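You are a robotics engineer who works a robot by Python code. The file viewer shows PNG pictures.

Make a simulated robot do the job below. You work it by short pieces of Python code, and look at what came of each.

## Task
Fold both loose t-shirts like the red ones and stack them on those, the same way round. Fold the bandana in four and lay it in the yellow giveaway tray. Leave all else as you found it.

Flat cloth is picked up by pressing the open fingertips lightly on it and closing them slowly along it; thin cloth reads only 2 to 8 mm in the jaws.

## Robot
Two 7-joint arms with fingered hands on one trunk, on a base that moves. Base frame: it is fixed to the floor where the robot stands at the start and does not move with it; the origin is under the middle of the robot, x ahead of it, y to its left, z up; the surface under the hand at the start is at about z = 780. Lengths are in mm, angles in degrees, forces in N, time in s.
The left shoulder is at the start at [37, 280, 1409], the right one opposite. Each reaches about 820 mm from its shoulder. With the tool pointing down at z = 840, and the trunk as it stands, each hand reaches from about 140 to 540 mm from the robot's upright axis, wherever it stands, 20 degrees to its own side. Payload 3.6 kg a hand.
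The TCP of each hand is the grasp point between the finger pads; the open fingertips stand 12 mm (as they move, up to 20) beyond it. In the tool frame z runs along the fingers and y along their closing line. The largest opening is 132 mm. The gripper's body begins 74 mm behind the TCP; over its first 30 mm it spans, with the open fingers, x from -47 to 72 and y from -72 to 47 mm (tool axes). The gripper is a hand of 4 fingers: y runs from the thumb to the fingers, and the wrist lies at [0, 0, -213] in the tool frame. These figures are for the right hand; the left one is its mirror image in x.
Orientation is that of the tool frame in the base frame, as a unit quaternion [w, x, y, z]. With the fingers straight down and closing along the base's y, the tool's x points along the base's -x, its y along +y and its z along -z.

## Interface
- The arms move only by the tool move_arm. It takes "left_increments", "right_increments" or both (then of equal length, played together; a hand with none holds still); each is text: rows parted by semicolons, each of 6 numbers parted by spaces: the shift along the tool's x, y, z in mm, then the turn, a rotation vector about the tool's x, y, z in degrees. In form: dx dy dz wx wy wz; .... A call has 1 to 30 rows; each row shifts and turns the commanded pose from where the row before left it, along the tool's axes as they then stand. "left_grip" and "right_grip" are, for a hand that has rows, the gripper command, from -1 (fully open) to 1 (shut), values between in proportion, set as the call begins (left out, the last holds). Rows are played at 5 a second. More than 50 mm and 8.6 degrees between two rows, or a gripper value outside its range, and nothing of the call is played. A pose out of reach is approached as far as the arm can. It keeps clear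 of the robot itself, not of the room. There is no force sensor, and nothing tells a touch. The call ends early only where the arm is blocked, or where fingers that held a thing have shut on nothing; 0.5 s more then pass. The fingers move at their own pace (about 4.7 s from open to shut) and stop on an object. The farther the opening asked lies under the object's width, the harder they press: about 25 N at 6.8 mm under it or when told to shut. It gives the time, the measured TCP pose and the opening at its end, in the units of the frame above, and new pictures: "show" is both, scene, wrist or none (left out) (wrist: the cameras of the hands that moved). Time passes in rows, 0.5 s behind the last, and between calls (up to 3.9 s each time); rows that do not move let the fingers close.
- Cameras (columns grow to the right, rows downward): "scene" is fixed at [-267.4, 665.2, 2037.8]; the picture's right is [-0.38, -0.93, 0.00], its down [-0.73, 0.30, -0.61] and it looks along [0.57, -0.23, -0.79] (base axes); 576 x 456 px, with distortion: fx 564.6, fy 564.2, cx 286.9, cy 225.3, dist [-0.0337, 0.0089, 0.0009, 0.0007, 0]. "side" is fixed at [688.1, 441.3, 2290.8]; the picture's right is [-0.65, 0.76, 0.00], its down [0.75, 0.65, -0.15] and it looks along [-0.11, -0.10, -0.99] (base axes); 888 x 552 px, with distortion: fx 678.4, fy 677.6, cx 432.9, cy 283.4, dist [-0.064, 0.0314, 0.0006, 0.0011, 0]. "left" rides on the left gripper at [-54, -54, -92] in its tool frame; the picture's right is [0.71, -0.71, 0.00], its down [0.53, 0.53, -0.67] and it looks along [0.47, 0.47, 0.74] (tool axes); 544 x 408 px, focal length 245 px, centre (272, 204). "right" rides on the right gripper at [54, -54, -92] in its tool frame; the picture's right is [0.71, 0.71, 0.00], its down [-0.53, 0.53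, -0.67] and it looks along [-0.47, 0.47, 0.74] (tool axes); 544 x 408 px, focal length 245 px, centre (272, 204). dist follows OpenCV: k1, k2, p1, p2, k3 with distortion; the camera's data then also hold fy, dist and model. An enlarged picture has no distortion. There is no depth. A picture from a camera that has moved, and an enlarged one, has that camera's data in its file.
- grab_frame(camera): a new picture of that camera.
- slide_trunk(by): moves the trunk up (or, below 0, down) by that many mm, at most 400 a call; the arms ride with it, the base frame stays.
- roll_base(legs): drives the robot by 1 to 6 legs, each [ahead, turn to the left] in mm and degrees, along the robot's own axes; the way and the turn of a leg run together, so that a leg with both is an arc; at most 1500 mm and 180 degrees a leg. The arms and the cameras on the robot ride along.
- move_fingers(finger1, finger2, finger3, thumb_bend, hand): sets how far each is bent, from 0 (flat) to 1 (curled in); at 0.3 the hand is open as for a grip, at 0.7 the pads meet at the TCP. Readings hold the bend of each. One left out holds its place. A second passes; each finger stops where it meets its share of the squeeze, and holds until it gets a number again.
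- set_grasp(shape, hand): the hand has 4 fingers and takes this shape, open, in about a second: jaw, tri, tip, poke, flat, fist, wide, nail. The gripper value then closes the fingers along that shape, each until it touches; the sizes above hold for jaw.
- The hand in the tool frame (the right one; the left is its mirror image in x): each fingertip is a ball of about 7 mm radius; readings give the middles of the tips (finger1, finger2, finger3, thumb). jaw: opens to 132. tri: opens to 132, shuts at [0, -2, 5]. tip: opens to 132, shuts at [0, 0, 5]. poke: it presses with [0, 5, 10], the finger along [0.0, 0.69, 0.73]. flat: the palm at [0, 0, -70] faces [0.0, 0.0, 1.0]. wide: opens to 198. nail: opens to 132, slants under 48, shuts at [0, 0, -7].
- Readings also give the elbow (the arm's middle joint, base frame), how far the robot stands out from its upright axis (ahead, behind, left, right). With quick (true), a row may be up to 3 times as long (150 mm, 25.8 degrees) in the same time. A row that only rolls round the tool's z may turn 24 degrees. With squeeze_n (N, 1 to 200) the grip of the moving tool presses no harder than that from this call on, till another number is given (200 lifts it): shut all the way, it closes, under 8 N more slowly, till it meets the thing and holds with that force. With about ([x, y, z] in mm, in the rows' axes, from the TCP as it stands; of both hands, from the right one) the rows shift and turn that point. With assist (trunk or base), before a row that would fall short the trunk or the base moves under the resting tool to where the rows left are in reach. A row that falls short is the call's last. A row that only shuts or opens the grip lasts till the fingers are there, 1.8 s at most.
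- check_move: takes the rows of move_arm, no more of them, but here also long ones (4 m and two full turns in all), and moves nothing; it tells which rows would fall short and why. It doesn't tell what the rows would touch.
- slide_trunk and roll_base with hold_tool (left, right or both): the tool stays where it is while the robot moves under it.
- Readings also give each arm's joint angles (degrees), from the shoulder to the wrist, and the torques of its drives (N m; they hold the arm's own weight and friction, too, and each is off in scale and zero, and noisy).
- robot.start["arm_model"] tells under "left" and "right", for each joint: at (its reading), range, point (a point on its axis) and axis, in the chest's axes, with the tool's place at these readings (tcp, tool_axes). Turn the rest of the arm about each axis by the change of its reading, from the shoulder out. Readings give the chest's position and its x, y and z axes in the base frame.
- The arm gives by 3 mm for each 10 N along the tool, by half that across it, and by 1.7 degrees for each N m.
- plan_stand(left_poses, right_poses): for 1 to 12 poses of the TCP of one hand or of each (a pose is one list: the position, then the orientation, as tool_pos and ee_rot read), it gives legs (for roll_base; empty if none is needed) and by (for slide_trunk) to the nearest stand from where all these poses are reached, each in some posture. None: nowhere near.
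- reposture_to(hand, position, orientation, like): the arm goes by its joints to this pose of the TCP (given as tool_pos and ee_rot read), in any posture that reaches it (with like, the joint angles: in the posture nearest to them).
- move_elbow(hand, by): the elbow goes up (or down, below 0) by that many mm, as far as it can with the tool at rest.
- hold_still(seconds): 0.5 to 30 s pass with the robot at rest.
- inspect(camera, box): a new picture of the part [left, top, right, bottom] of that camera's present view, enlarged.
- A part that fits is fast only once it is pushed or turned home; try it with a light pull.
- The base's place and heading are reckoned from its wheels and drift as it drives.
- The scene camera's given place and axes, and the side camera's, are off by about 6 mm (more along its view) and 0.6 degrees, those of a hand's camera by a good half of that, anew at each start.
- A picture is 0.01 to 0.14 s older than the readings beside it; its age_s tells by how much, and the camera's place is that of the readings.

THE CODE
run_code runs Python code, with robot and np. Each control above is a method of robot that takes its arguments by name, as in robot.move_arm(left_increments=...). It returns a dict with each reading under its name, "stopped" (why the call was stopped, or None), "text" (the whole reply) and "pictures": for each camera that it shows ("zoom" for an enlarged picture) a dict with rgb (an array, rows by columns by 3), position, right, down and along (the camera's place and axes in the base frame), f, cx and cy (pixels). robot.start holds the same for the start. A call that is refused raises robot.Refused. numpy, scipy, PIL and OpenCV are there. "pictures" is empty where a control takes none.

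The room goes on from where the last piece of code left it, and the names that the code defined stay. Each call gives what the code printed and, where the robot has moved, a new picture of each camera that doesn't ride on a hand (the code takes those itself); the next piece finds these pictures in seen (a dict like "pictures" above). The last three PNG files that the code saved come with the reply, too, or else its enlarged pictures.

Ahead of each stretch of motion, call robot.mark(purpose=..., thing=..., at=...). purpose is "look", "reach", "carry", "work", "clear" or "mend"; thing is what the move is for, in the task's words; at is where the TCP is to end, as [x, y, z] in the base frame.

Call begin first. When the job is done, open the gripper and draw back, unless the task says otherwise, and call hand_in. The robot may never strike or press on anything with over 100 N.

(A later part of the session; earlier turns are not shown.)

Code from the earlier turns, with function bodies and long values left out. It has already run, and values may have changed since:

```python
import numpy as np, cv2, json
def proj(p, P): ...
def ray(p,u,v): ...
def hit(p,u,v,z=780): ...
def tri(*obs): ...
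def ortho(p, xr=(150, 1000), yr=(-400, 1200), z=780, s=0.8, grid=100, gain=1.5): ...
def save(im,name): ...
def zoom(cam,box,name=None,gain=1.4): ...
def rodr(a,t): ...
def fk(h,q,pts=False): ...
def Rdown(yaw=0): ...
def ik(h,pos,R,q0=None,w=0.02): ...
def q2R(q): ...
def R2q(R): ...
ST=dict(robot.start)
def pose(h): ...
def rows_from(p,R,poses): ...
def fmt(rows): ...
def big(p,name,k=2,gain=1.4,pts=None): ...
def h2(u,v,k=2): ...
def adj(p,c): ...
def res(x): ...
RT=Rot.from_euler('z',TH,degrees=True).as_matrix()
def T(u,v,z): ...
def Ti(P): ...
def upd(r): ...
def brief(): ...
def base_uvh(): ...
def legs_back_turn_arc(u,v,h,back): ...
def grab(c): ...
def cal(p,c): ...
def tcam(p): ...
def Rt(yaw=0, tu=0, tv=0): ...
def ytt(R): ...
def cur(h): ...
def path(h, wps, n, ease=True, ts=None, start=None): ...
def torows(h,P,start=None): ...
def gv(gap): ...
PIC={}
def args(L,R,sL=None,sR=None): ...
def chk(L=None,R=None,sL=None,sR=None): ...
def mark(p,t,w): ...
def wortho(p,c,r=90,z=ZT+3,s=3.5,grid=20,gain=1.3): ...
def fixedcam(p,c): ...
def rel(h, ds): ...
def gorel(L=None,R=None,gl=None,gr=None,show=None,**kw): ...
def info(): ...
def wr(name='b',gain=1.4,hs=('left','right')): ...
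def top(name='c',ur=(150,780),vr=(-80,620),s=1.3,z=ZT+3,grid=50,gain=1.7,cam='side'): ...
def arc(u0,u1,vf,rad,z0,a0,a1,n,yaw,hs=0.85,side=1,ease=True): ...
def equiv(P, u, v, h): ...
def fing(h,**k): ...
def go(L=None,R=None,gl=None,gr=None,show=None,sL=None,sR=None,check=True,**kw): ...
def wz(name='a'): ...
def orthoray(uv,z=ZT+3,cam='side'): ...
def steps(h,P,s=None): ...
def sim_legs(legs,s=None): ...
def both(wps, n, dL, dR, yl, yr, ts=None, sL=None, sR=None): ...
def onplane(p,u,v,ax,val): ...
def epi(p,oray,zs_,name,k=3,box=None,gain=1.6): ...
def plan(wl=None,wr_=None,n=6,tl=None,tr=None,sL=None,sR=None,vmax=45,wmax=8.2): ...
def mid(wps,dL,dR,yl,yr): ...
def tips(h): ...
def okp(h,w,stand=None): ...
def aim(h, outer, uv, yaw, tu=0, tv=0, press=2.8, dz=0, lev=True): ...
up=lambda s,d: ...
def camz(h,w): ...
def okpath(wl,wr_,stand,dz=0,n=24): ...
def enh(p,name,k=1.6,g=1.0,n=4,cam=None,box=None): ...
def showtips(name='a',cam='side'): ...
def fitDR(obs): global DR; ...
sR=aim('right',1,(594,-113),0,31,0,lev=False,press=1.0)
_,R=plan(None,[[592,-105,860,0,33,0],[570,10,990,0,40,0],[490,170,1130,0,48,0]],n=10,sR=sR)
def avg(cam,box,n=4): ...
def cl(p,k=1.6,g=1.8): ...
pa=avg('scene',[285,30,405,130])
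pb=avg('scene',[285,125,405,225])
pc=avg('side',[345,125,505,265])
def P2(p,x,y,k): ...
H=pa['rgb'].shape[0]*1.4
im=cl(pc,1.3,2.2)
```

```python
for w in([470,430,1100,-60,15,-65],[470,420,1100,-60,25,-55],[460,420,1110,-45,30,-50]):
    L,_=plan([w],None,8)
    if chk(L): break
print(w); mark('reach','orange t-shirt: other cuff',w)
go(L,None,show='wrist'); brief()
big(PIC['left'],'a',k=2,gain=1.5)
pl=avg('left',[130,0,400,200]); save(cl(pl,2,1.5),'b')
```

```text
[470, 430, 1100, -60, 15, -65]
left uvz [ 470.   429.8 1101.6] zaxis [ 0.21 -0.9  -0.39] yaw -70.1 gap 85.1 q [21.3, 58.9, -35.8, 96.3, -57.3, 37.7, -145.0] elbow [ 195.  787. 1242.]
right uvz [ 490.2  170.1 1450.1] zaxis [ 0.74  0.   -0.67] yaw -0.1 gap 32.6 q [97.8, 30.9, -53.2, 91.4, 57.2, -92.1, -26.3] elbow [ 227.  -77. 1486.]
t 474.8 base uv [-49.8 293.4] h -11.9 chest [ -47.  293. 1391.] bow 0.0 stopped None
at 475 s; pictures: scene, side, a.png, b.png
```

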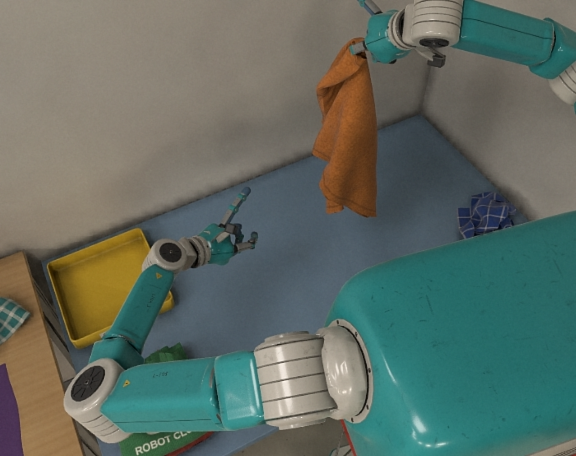

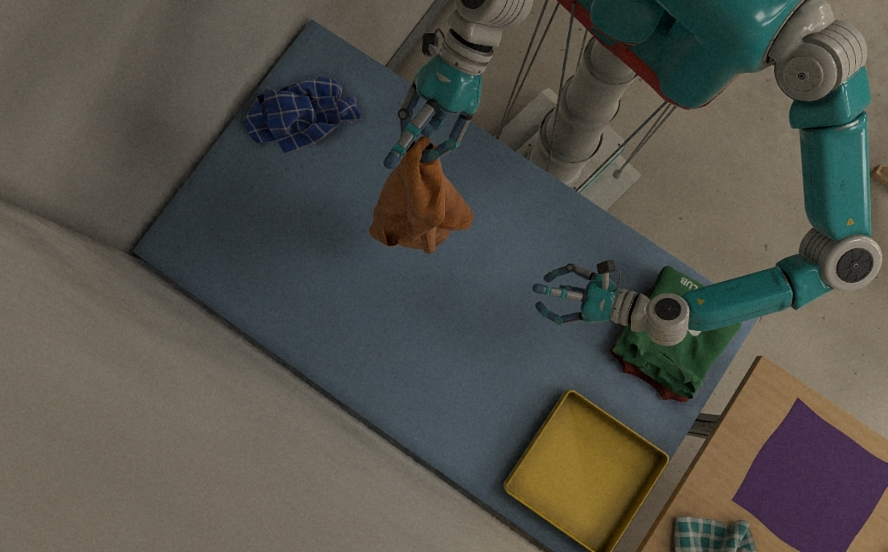

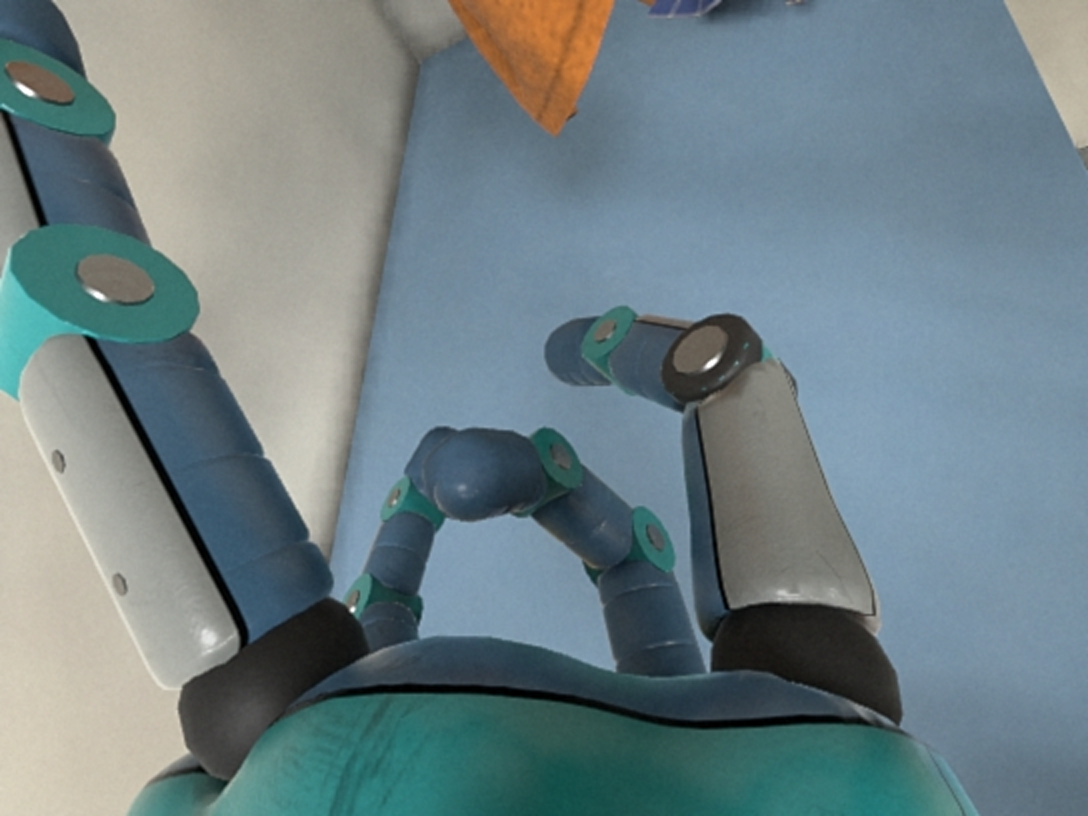

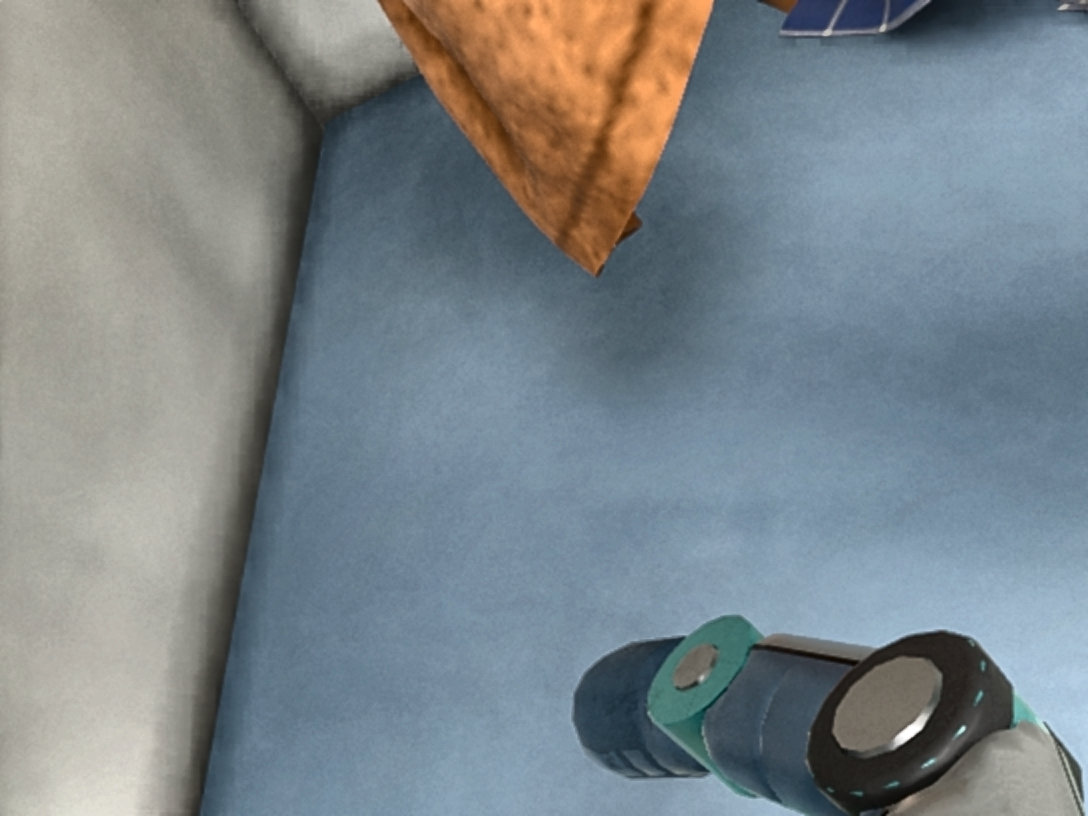

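```python
print(cur('left').round(1))
for n,a,b in [('tip',P2(pl,597,275,2),P2(pb,283,1196-H,1.4)),('tip alt',P2(pl,597,275,2),P2(pb,337,1196-H,1.4)),('bit',P2(pl,640,225,2),P2(pb,337,1196-H,1.4)),('bit2',P2(pl,640,225,2),P2(pb,392,1175-H,1.4))]:
    X,e=tri(a,b); print(n,X.round(0),np.round(e,1))
pe=avg('scene',[310,175,385,225]); im=cl(pe,2,1.6); im2=cl(pc,1.3,2.2)
for (x,y),col in(((597,275),(255,0,255)),((712,0),(0,255,255)),((380,0),(0,255,0))):
    o=P2(pl,x,y,2)
    for vv in range(140,280,20):
        X=onplane(*o,1,vv)
        for I,p,k in((im,pe,2),(im2,pc,1.3)):
            u,v=proj(p,X); c=(int(u*k),int(v*k)); cv2.circle(I,c,3,col,-1); cv2.putText(I,str(vv),(c[0]+4,c[1]),cv2.FONT_HERSHEY_SIMPLEX,0.4,col,1)
save(im,'a'); save(im2,'b')
```

```text
[ 470.   429.8 1101.6  -59.8   15.   -65.1]
tip [ 509.  215. 1000.] [4.9 4.9]
tip alt [518. 185. 976.] [6.9 6.9]
bit [498. 198. 999.] [2.7 2.7]
bit2 [508. 165. 977.] [0.4 0.4]
at 475 s; pictures: a.png, b.png
```

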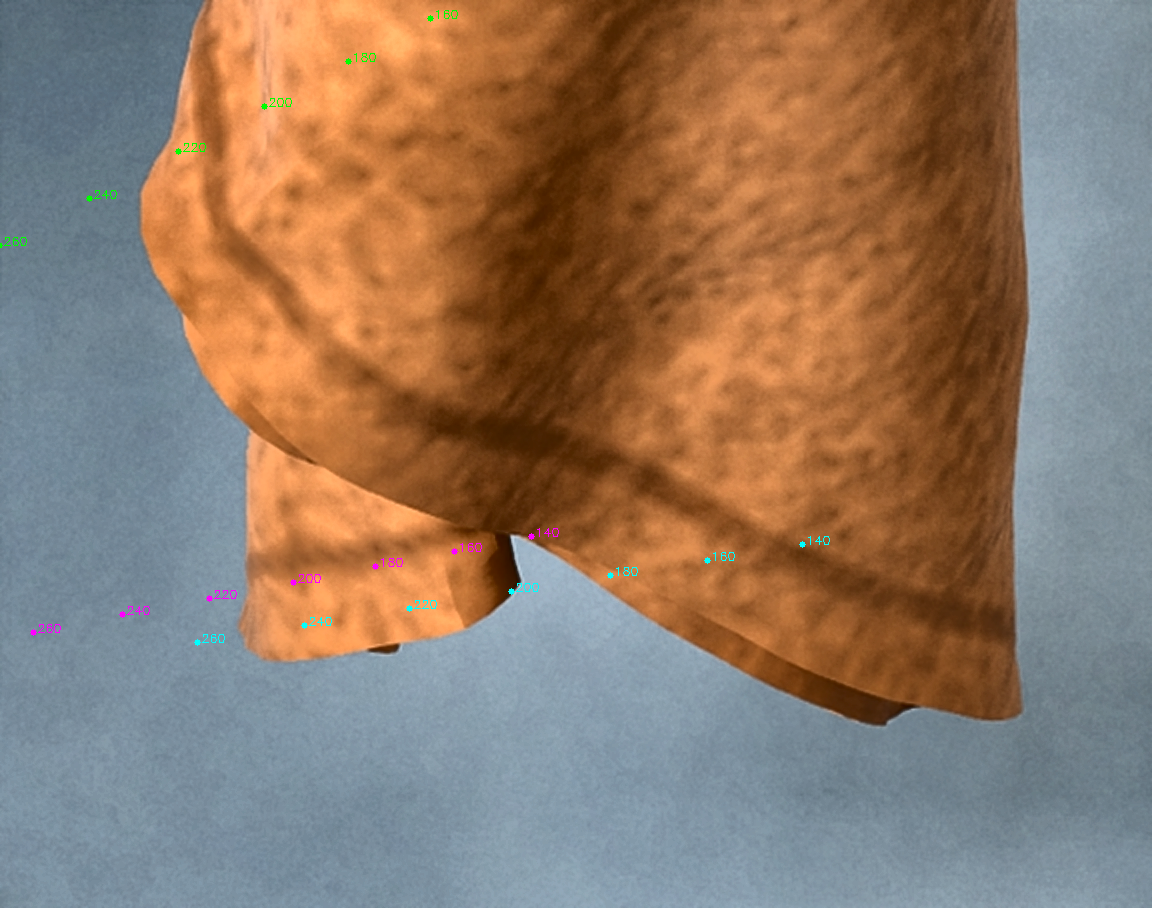

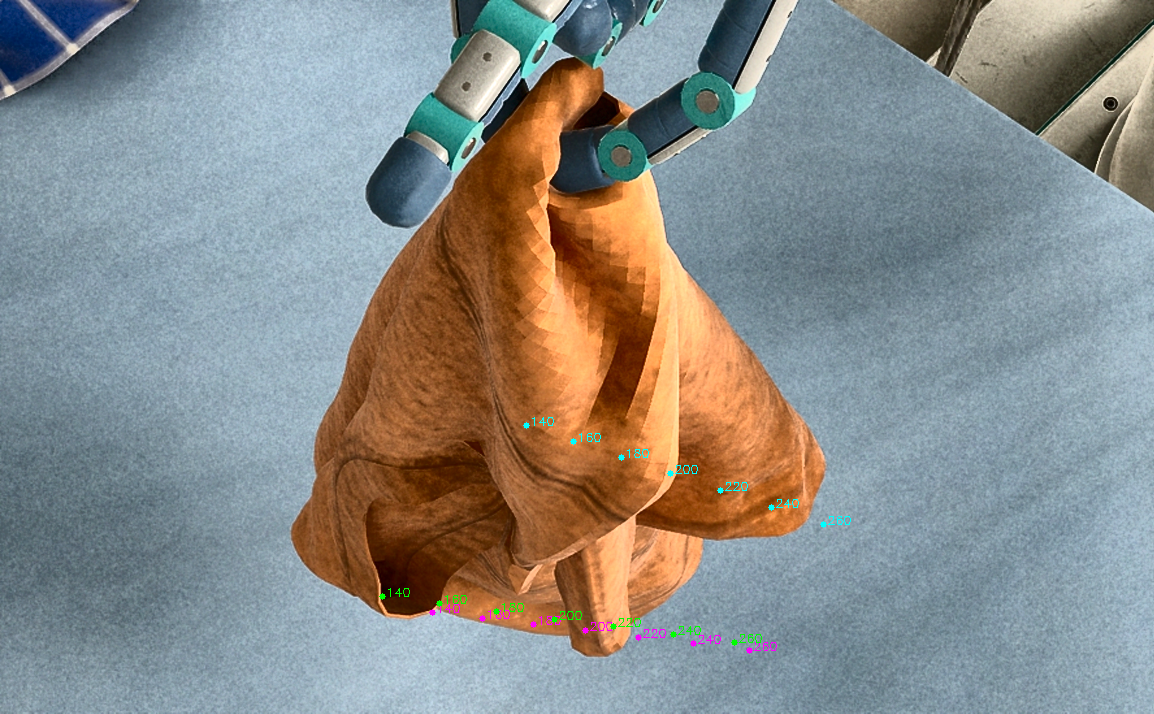

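```python
def ori(z,x,near=0):
    z=np.array(z,float); z/=np.linalg.norm(z); x=np.array(x,float); x-=z*(x@z); x/=np.linalg.norm(x)
    o=ytt(RT@np.c_[x,np.cross(z,x),z]); o[0]=near+(o[0]-near+180)%360-180; return [float(a) for a in o]
zt=np.array([0.80,-0.58,0.12]); zt/=np.linalg.norm(zt); o=ori(zt,[0,0,1],120); print(np.round(o,1))
G=np.array([509,212,1024.]); pre=G-70*zt
L,_=plan([[440,395,1035,75,50,-62],list(pre)+o],None,12,tl=[.65,1]); print(len(L),steps('left',L))
mark('reach','orange t-shirt: other cuff',G)
go(L,None,show='wrist'); fing('left',finger2=0.54,thumb_bend=0.54); brief()
PIC['left']=grab('left'); big(PIC['left'],'a',k=2,gain=1.5); big(grab('scene'),'b',k=2);
```

```text
[144.1  78.5 -56.9]
29 (np.float64(16.2), np.float64(8.1))
left [0.0, 0.54, 1.0, 0.54] [[-99.4, -0.2, -11.1], [-0.2, 33.4, 5.0], [-16.6, -0.9, -38.4], [0.1, -32.4, 5.1]]
left uvz [ 451.9  252.4 1015.3] zaxis [ 0.8  -0.59  0.12] yaw 143.8 gap 90.4 q [0.4, -4.0, -20.4, 75.9, -13.2, 19.5, -80.9] elbow [  51.  529. 1082.]
right uvz [ 489.9  170.  1450.2] zaxis [ 0.74  0.   -0.67] yaw -0.0 gap 32.6 q [97.8, 30.9, -53.2, 91.4, 57.2, -92.1, -26.3] elbow [ 227.  -77. 1486.]
t 482.1 base uv [-49.8 293.4] h -11.9 chest [ -47.  293. 1390.] bow 0.0 stopped None
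at 482 s; pictures: scene, side, a.png, b.png
```

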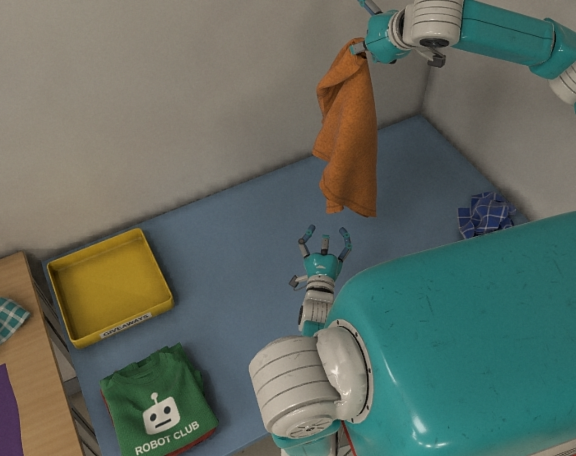

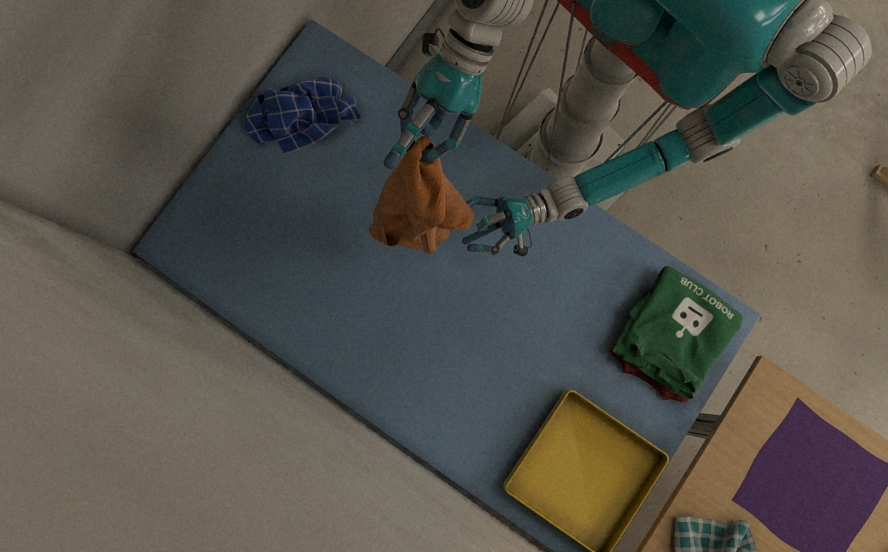

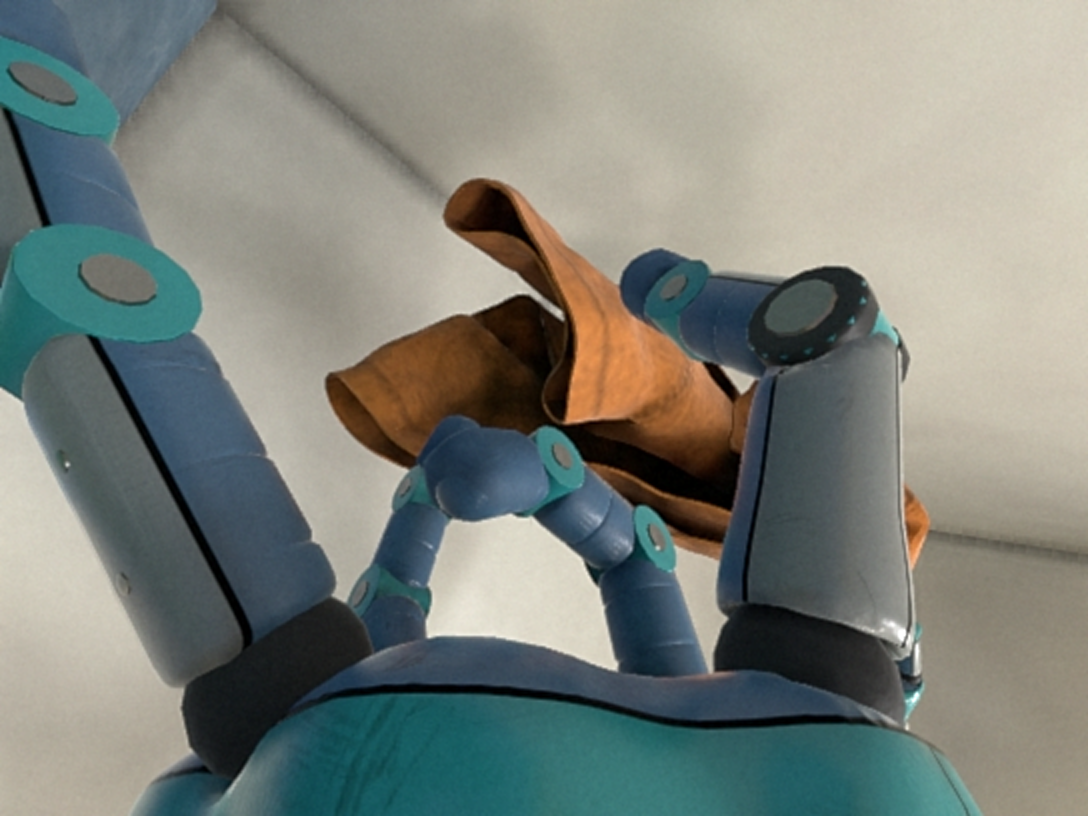

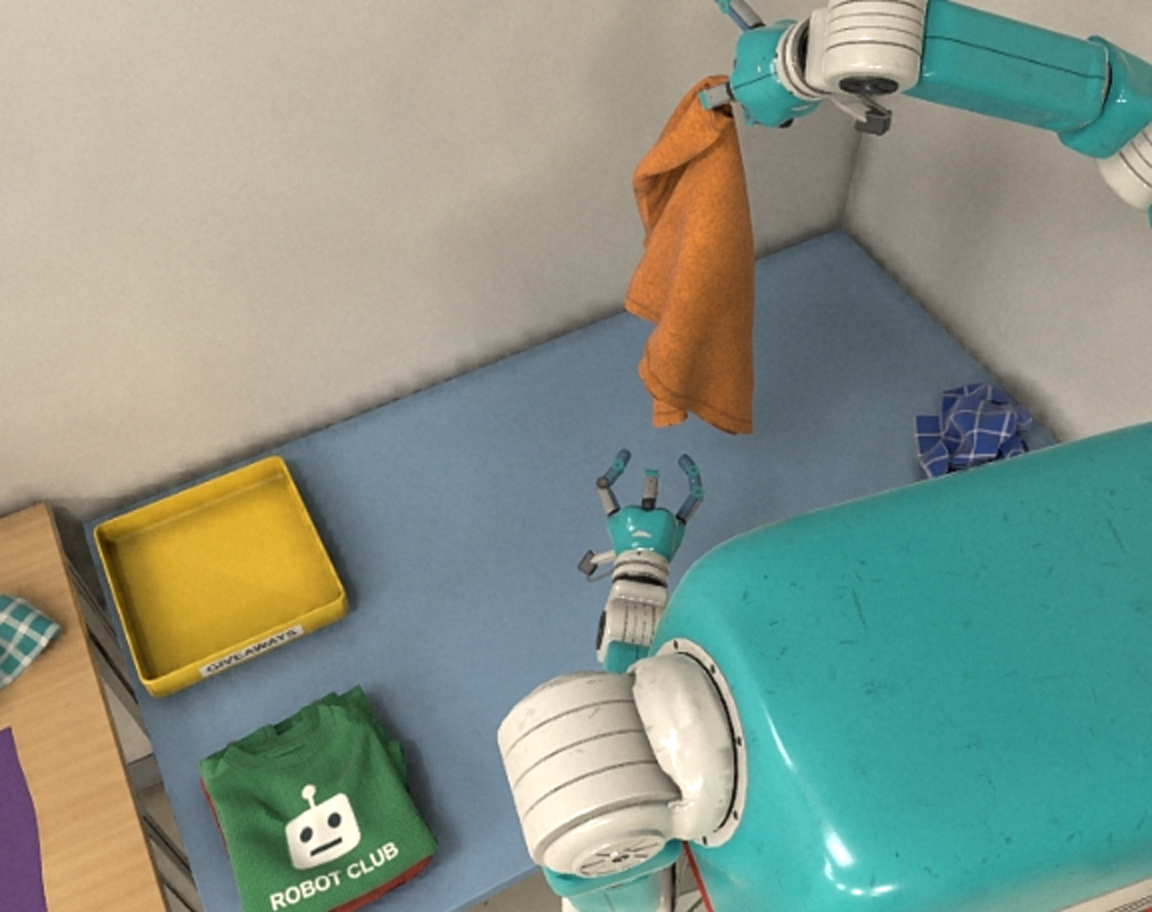

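```python
pm=tcam(PIC['left'])
for n,a,b in [('tip',P2(pm,487,180,2),P2(pl,597,275,2)),('tip b',P2(pm,445,215,2),P2(pl,640,225,2)),('tip sc',P2(pm,445,215,2),P2(pe,520,585,2)),('low sc',P2(pm,566,422,2),P2(pe,255,652,2)),('low sc2',P2(pm,545,395,2),P2(pe,390,652,2)),('tip sc2',P2(pm,487,180,2),P2(pe,470,625,2)),('skirt',P2(pm,330,377,2),P2(pe,1020,712,2)),('skirt2',P2(pm,525,297,2),P2(pe,885,722,2))]:
    X,e=tri(a,b); print(n,X.round(0),np.round(e,1))
im=big(pm,None,2,1.5)
for (x,y),col in(((597,275),(255,0,255)),((660,150),(0,255,255)),((712,0),(0,255,0))):
    for vv in range(160,260,10):
        u,v=proj(pm,onplane(*P2(pl,x,y,2),1,vv)); c=(int(u*2),int(v*2)); cv2.circle(im,c,2,col,-1); cv2.putText(im,str(vv),(c[0]+4,c[1]),cv2.FONT_HERSHEY_SIMPLEX,0.35,col,1)
save(cv2.resize(im[100:560,280:860],None,fx=2,fy=2),'a')
```

```text
tip [518. 206. 995.] [2.8 2.8]
tip b [506. 190. 992.] [4.4 4.4]
tip sc [510. 173. 992.] [9.7 9.7]
low sc [ 463.  234. 1046.] [8.8 8.8]
low sc2 [ 465.  217. 1041.] [0.7 0.7]
tip sc2 [512. 190. 992.] [17.5 17.5]
skirt [448. 117. 995.] [6.8 6.8]
skirt2 [ 469.  170. 1023.] [41.7 41.7]
at 482 s; pictures: a.png
```

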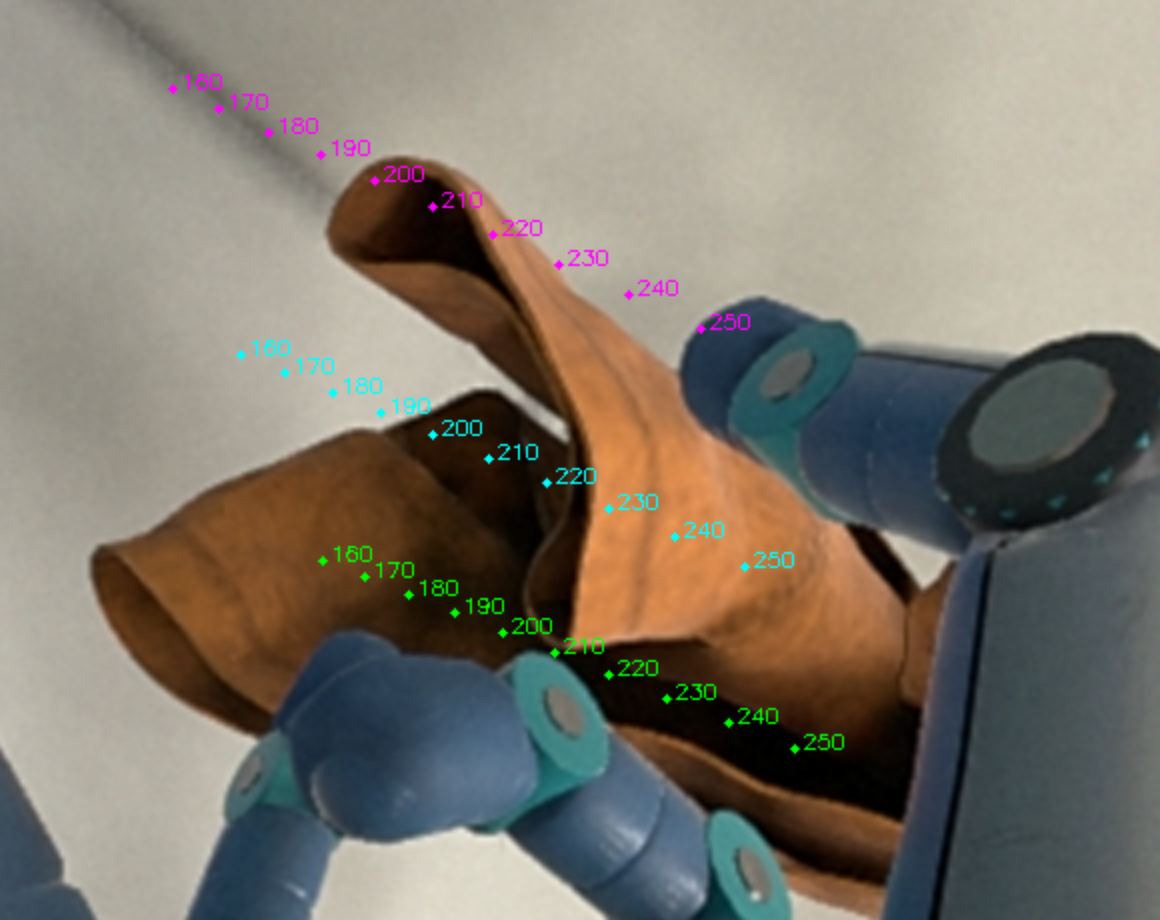

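```python
print(G,zt,o)
print(cur('left'),cur('right'))
```

```text
<lambda> (s, d)
[ 509.  212. 1024.] [ 0.8  -0.58  0.12] [144.05788812861772, 78.4708304973471, -56.89135211057663]
[ 451.9   252.35 1015.3   143.55   78.18  -57.28] [ 489.9   170.04 1450.2    -0.09   48.1     0.02]
at 482 s; pictures: none, as the robot has not moved
```

```python
for c in ['left','right','scene','side']: grab(c)
wr('b')
save(PIC['scene']['rgb'],'a') if False else None
```

```text
at 482 s; pictures: b.png
```

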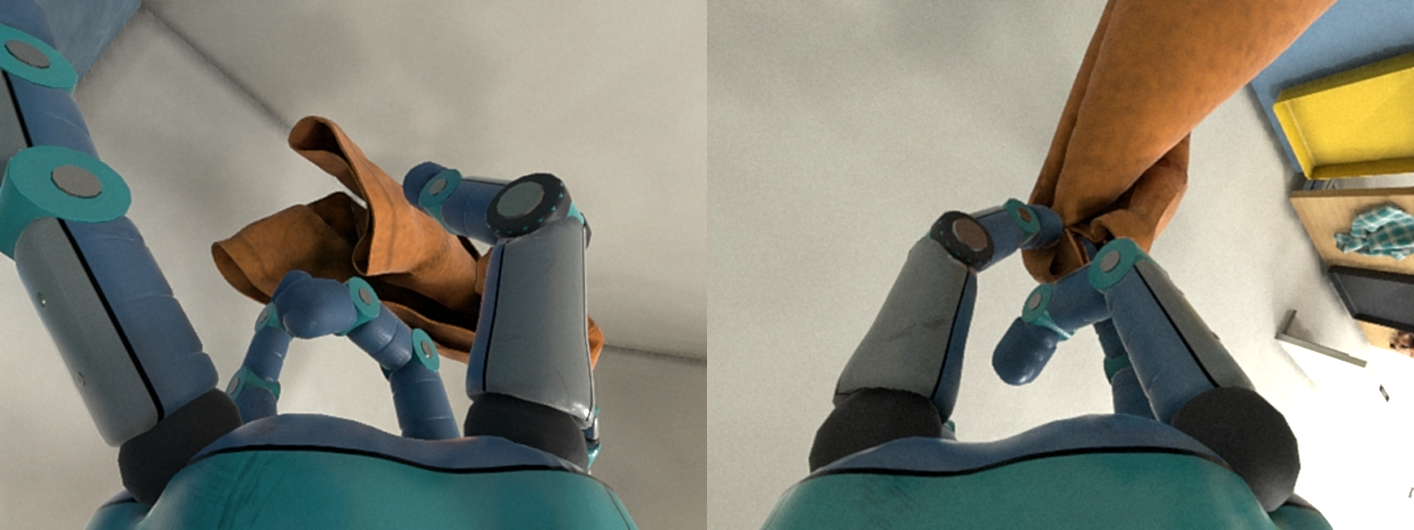

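```python
pl=tcam(grab('left'))
c0=cur('left')[:3]
line=[c0+(G-c0)*t for t in np.linspace(0,1.2,7)]
im=big(pl,None,2.5,1.5,pts=line+list(tips('left')))
for P,col in (([516,206,995],(0,255,0)),([490,226,1025],(0,255,255)),([465,215,1045],(255,255,0))):
    u,v=proj(pl,np.array(P,float)); cv2.circle(im,(int((u+.5)*2.5),int((v+.5)*2.5)),5,col,-1)
save(im[100:800,300:1300],'a')
ims=[]
for cam in('scene','side'):
    p0=fixedcam(grab(cam),cam); c=proj(p0,G); w=70
    p=fixedcam(zoom(cam,[int(c[0]-w),int(c[1]-w*.75),int(c[0]+w),int(c[1]+w*.75)]),cam)
    ims.append(cv2.resize(big(p,None,1,1.8,pts=line+list(tips('left'))),(700,525)))
save(np.hstack(ims),'b')
print(tips('left').round(0), ST['left_bend'])
```

```text
[[ 453.  252.  915.]
 [ 436.  222. 1016.]
 [ 423.  274.  994.]
 [ 475.  276. 1016.]] [0.0, 0.54, 1.0, 0.54]
at 482 s; pictures: a.png, b.png
```

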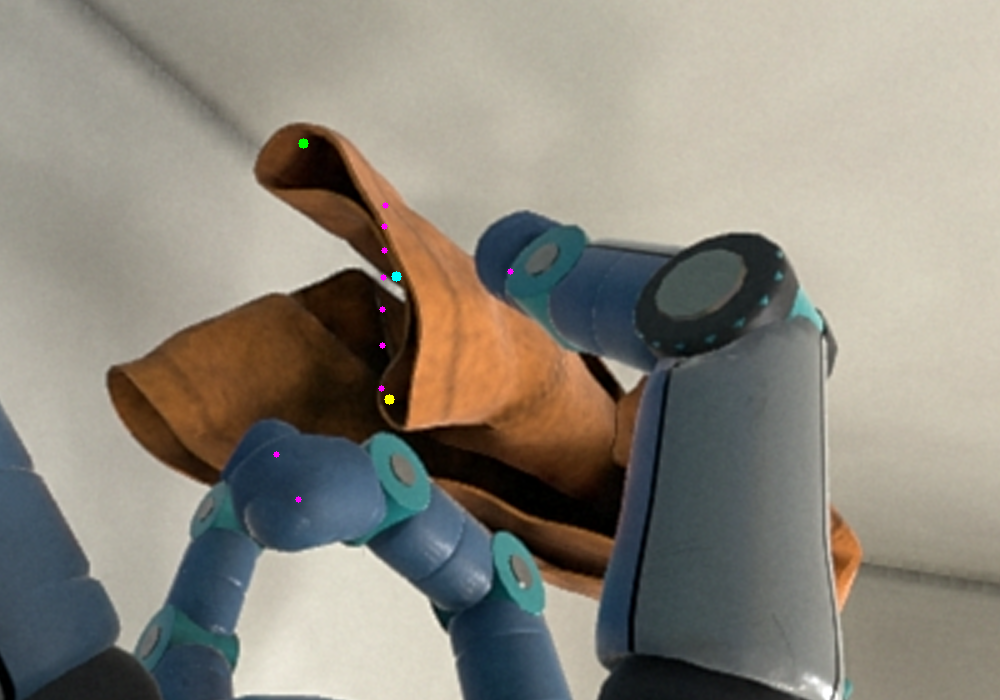

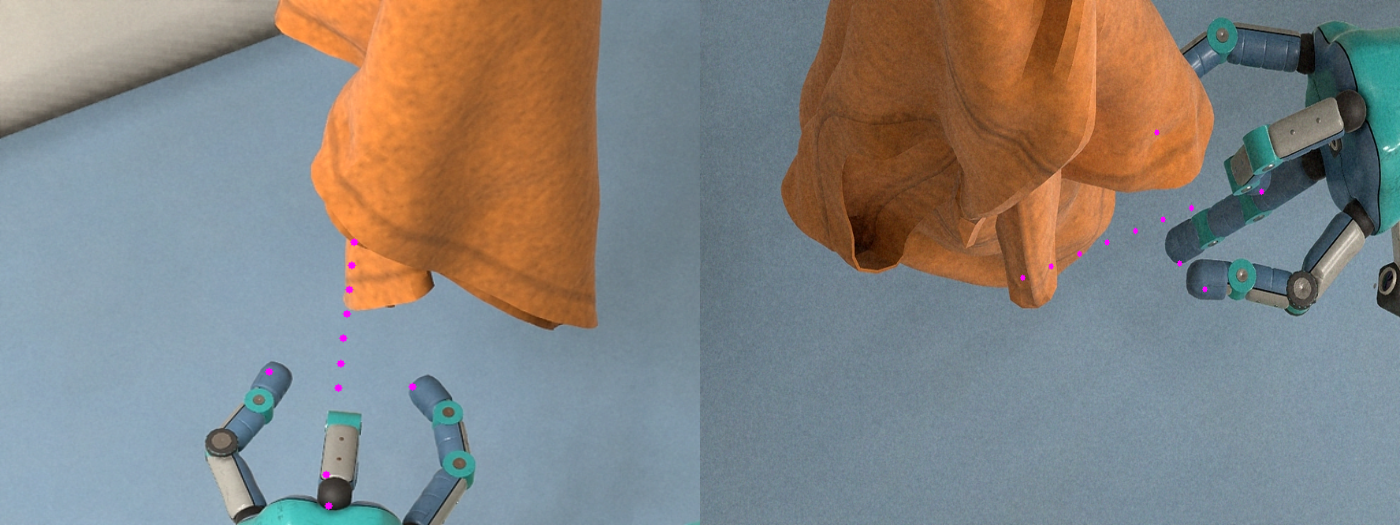

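```python
mark('reach','orange t-shirt',list(G))
L,_=plan([list(G)+o],None,n=4)
r=go(L,None,show='wrist')
print(cur('left').round(1),tips('left').round(0))
pl=tcam(PIC['left'])
save(big(pl,None,2.5,1.5,pts=list(tips('left')))[100:800,300:1300],'a')
ims=[]
for cam in('scene','side'):
    p0=fixedcam(grab(cam),cam); c=proj(p0,G); w=60
    p=fixedcam(zoom(cam,[int(c[0]-w),int(c[1]-w*.75),int(c[0]+w),int(c[1]+w*.75)]),cam)
    ims.append(cv2.resize(big(p,None,1,1.8,pts=list(tips('left'))),(700,525)))
save(np.hstack(ims),'b')
```

```text
[ 509.8  211.7 1024.   144.3   78.7  -56.6] [[ 511.  211.  924.]
 [ 494.  182. 1024.]
 [ 481.  234. 1003.]
 [ 533.  235. 1025.]]
at 485 s; pictures: scene, side, a.png, b.png
```

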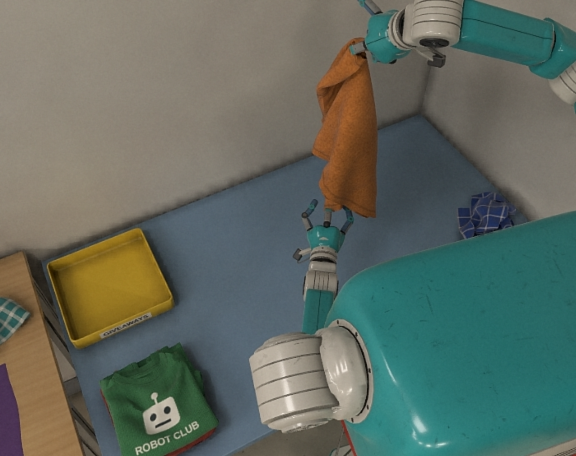

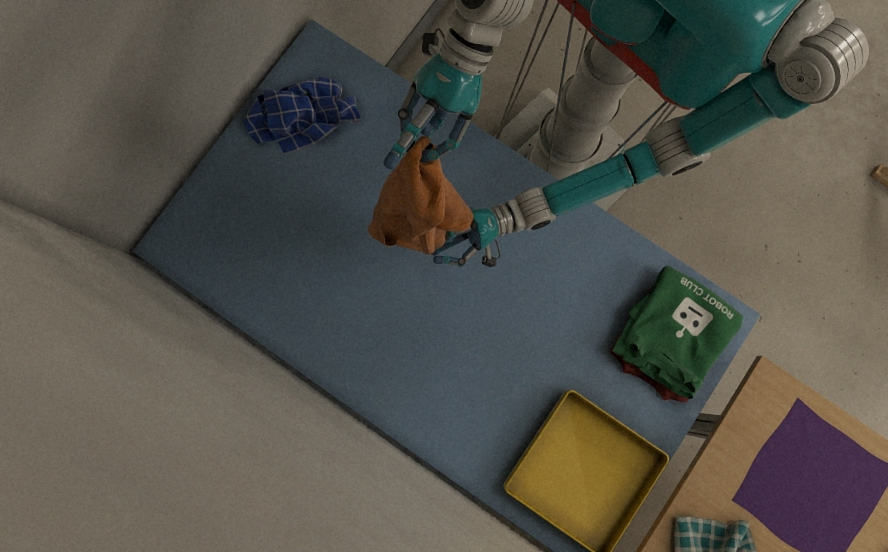

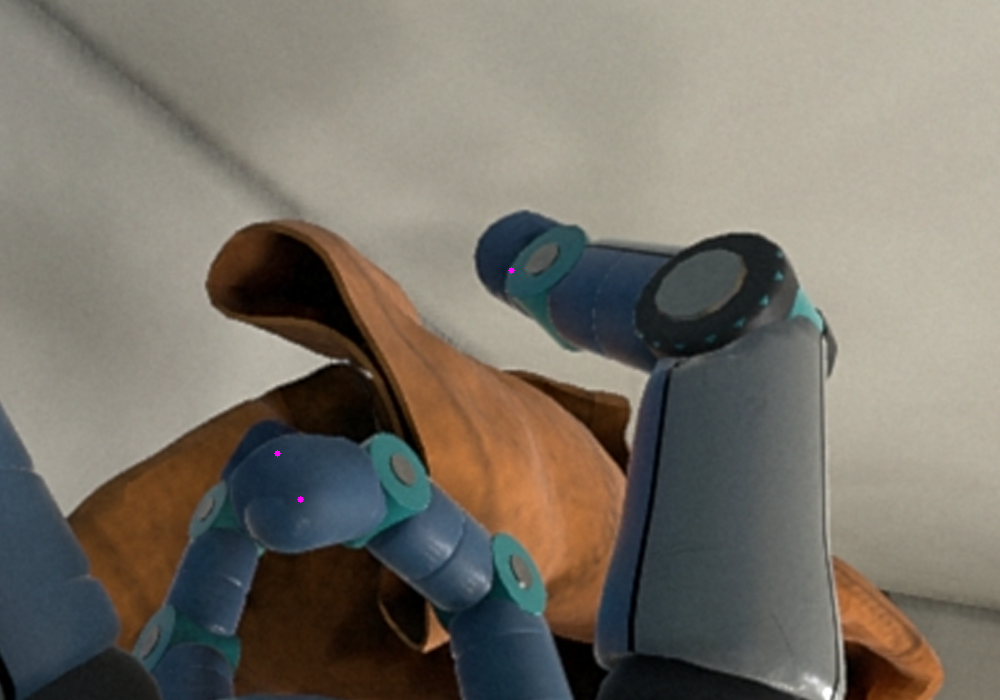

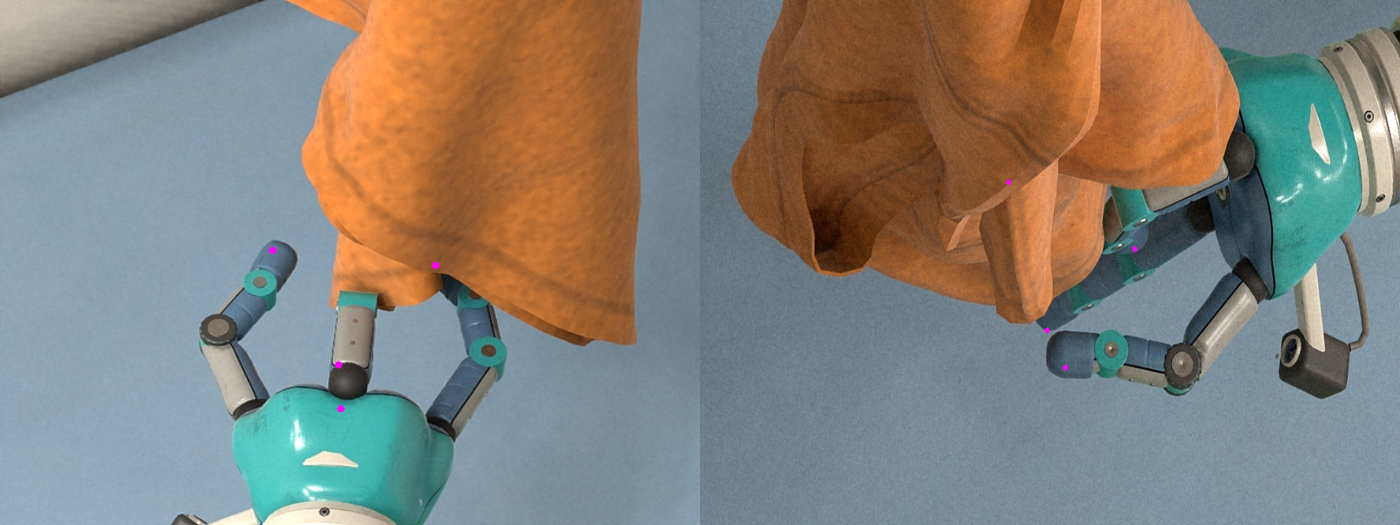

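```python
p1=dict(pl); p1['position']=pl['position']+(c0-cur('left')[:3])
def Q(p,x,y): return P2(p,x+300,y+100,2.5)
p_,R_=pose('left')
for a,b in (((300,125),(275,221)),((256,170),(207,285)),((405,430),(425,652)),((378,400),(378,595)),((378,285),(368,372))):
    X,e=tri(Q(p1,*a),Q(pl,*b)); print(X.round(0),np.round(e,1),'tool',(R_.T@(T(*X)-p_)).round(0))
```

```text
[ 548.  170. 1004.] [0.7 0.7] tool [-27.  12.  53.]
[525. 167. 998.] [0.1 0.1] tool [-31.  27.  35.]
[ 465.  204. 1064.] [1.5 1.5] tool [ 44.  33. -27.]
[ 473.  189. 1060.] [0.4 0.4] tool [ 38.  40. -12.]
[ 557.  101. 1093.] [1.7 1.7] tool [ 56.  62. 111.]
at 485 s; pictures: none, as the robot has not moved
```

```python
pl=tcam(grab('left'))
ps={}
ims=[]
for cam in('scene','side'):
    p0=fixedcam(grab(cam),cam); c=proj(p0,G); w=35
    p=avg(cam,[int(c[0]-w),int(c[1]-w*.75),int(c[0]+w),int(c[1]+w*.75)]); ps[cam]=p
    im=big(p,None,1,1.9,pts=list(tips('left')))
    for (x,y),col in(((275,221),(0,255,0)),((207,285),(0,255,255)),((425,652),(255,255,0)),((368,372),(255,255,255))):
        q=Q(pl,x,y); d=ray(*q)
        for t in range(80,200,10):
            u,v=proj(p,pl['position']+d*t); cv2.circle(im,(int(u),int(v)),2,col,-1)
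            if t%20==0: cv2.putText(im,str(t),(int(u)+4,int(v)),cv2.FONT_HERSHEY_SIMPLEX,0.35,col,1)
    save(im,'a' if cam=='scene' else 'b'); print(im.shape)
print(np.linalg.norm(pl['position']-cur('left')[:3]))
```

```text
(454, 576, 3)
(549, 888, 3)
120.26828343333082
at 485 s; pictures: a.png, b.png
```

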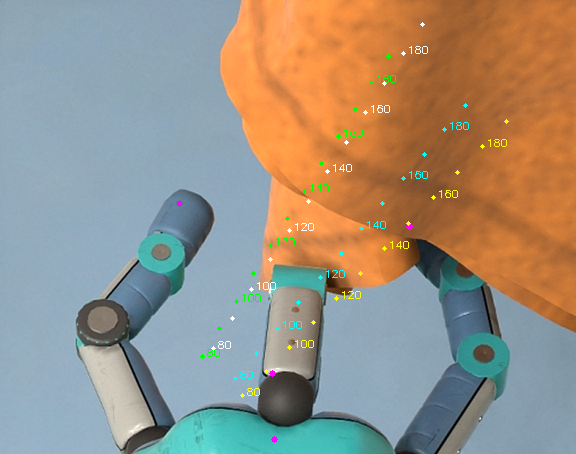

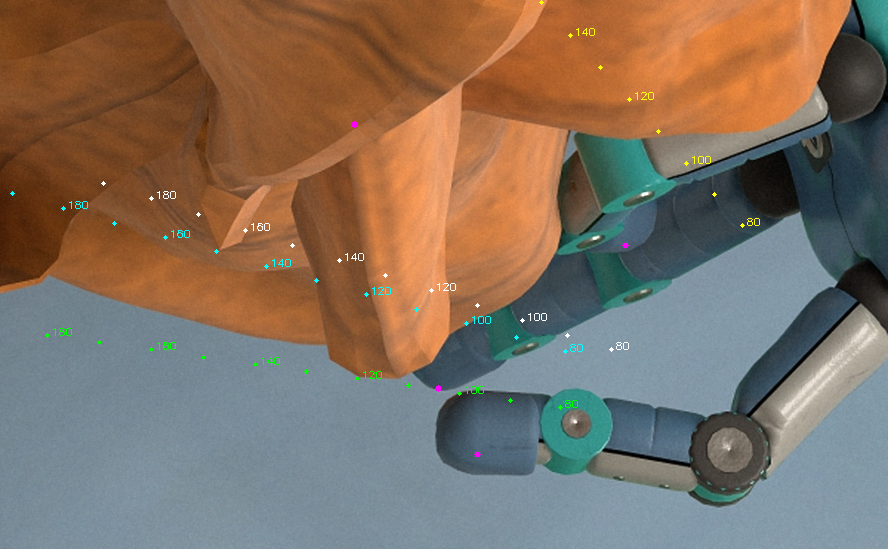

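```python
mark('reach','orange t-shirt',list(G))
fing('left',finger2=0.74,thumb_bend=0.735)
robot.hold_still(seconds=0.5) if False else None
pl=tcam(grab('left'))
save(big(pl,None,2.5,1.5,pts=list(tips('left')))[100:800,300:1300],'a')
ims=[]
for cam in('scene','side'):
    p0=fixedcam(grab(cam),cam); c=proj(p0,G); w=50
    p=fixedcam(zoom(cam,[int(c[0]-w),int(c[1]-w*.75),int(c[0]+w),int(c[1]+w*.75)]),cam)
    ims.append(cv2.resize(big(p,None,1,1.8,pts=list(tips('left'))),(700,525)))
save(np.hstack(ims),'b')
print(ST['left_opening'] if 'left_opening' in ST else [k for k in ST])
```

```text
left [0.0, 0.68, 1.0, 0.73] [[-99.4, -0.2, -11.1], [-0.3, 10.0, 5.0], [-16.6, -0.9, -38.4], [-0.7, -4.7, 3.3]]
['stopped', 'text', 'time', 'left_tool_pos', 'left_ee_rot', 'left_finger_gap', 'left_shape', 'left_bend', 'left_fingertips', 'left_joint angles', 'left_joint torques', 'left_elbow', 'right_tool_pos', 'right_ee_rot', 'right_finger_gap', 'right_shape', 'right_bend', 'right_fingertips', 'right_joint angles', 'right_joint torques', 'right_elbow', 'trunk travel left (down, up)', 'robot x, y, heading', 'stands out', 'chest position', 'chest axes', 'pictures', 'arm_model', 'cut short', "left joints allow a turn about the tool's z of", "right joints allow a turn about the tool's z of", 'stopped in row 7 (left hand)']
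at 487 s; pictures: scene, side, a.png, b.png
```

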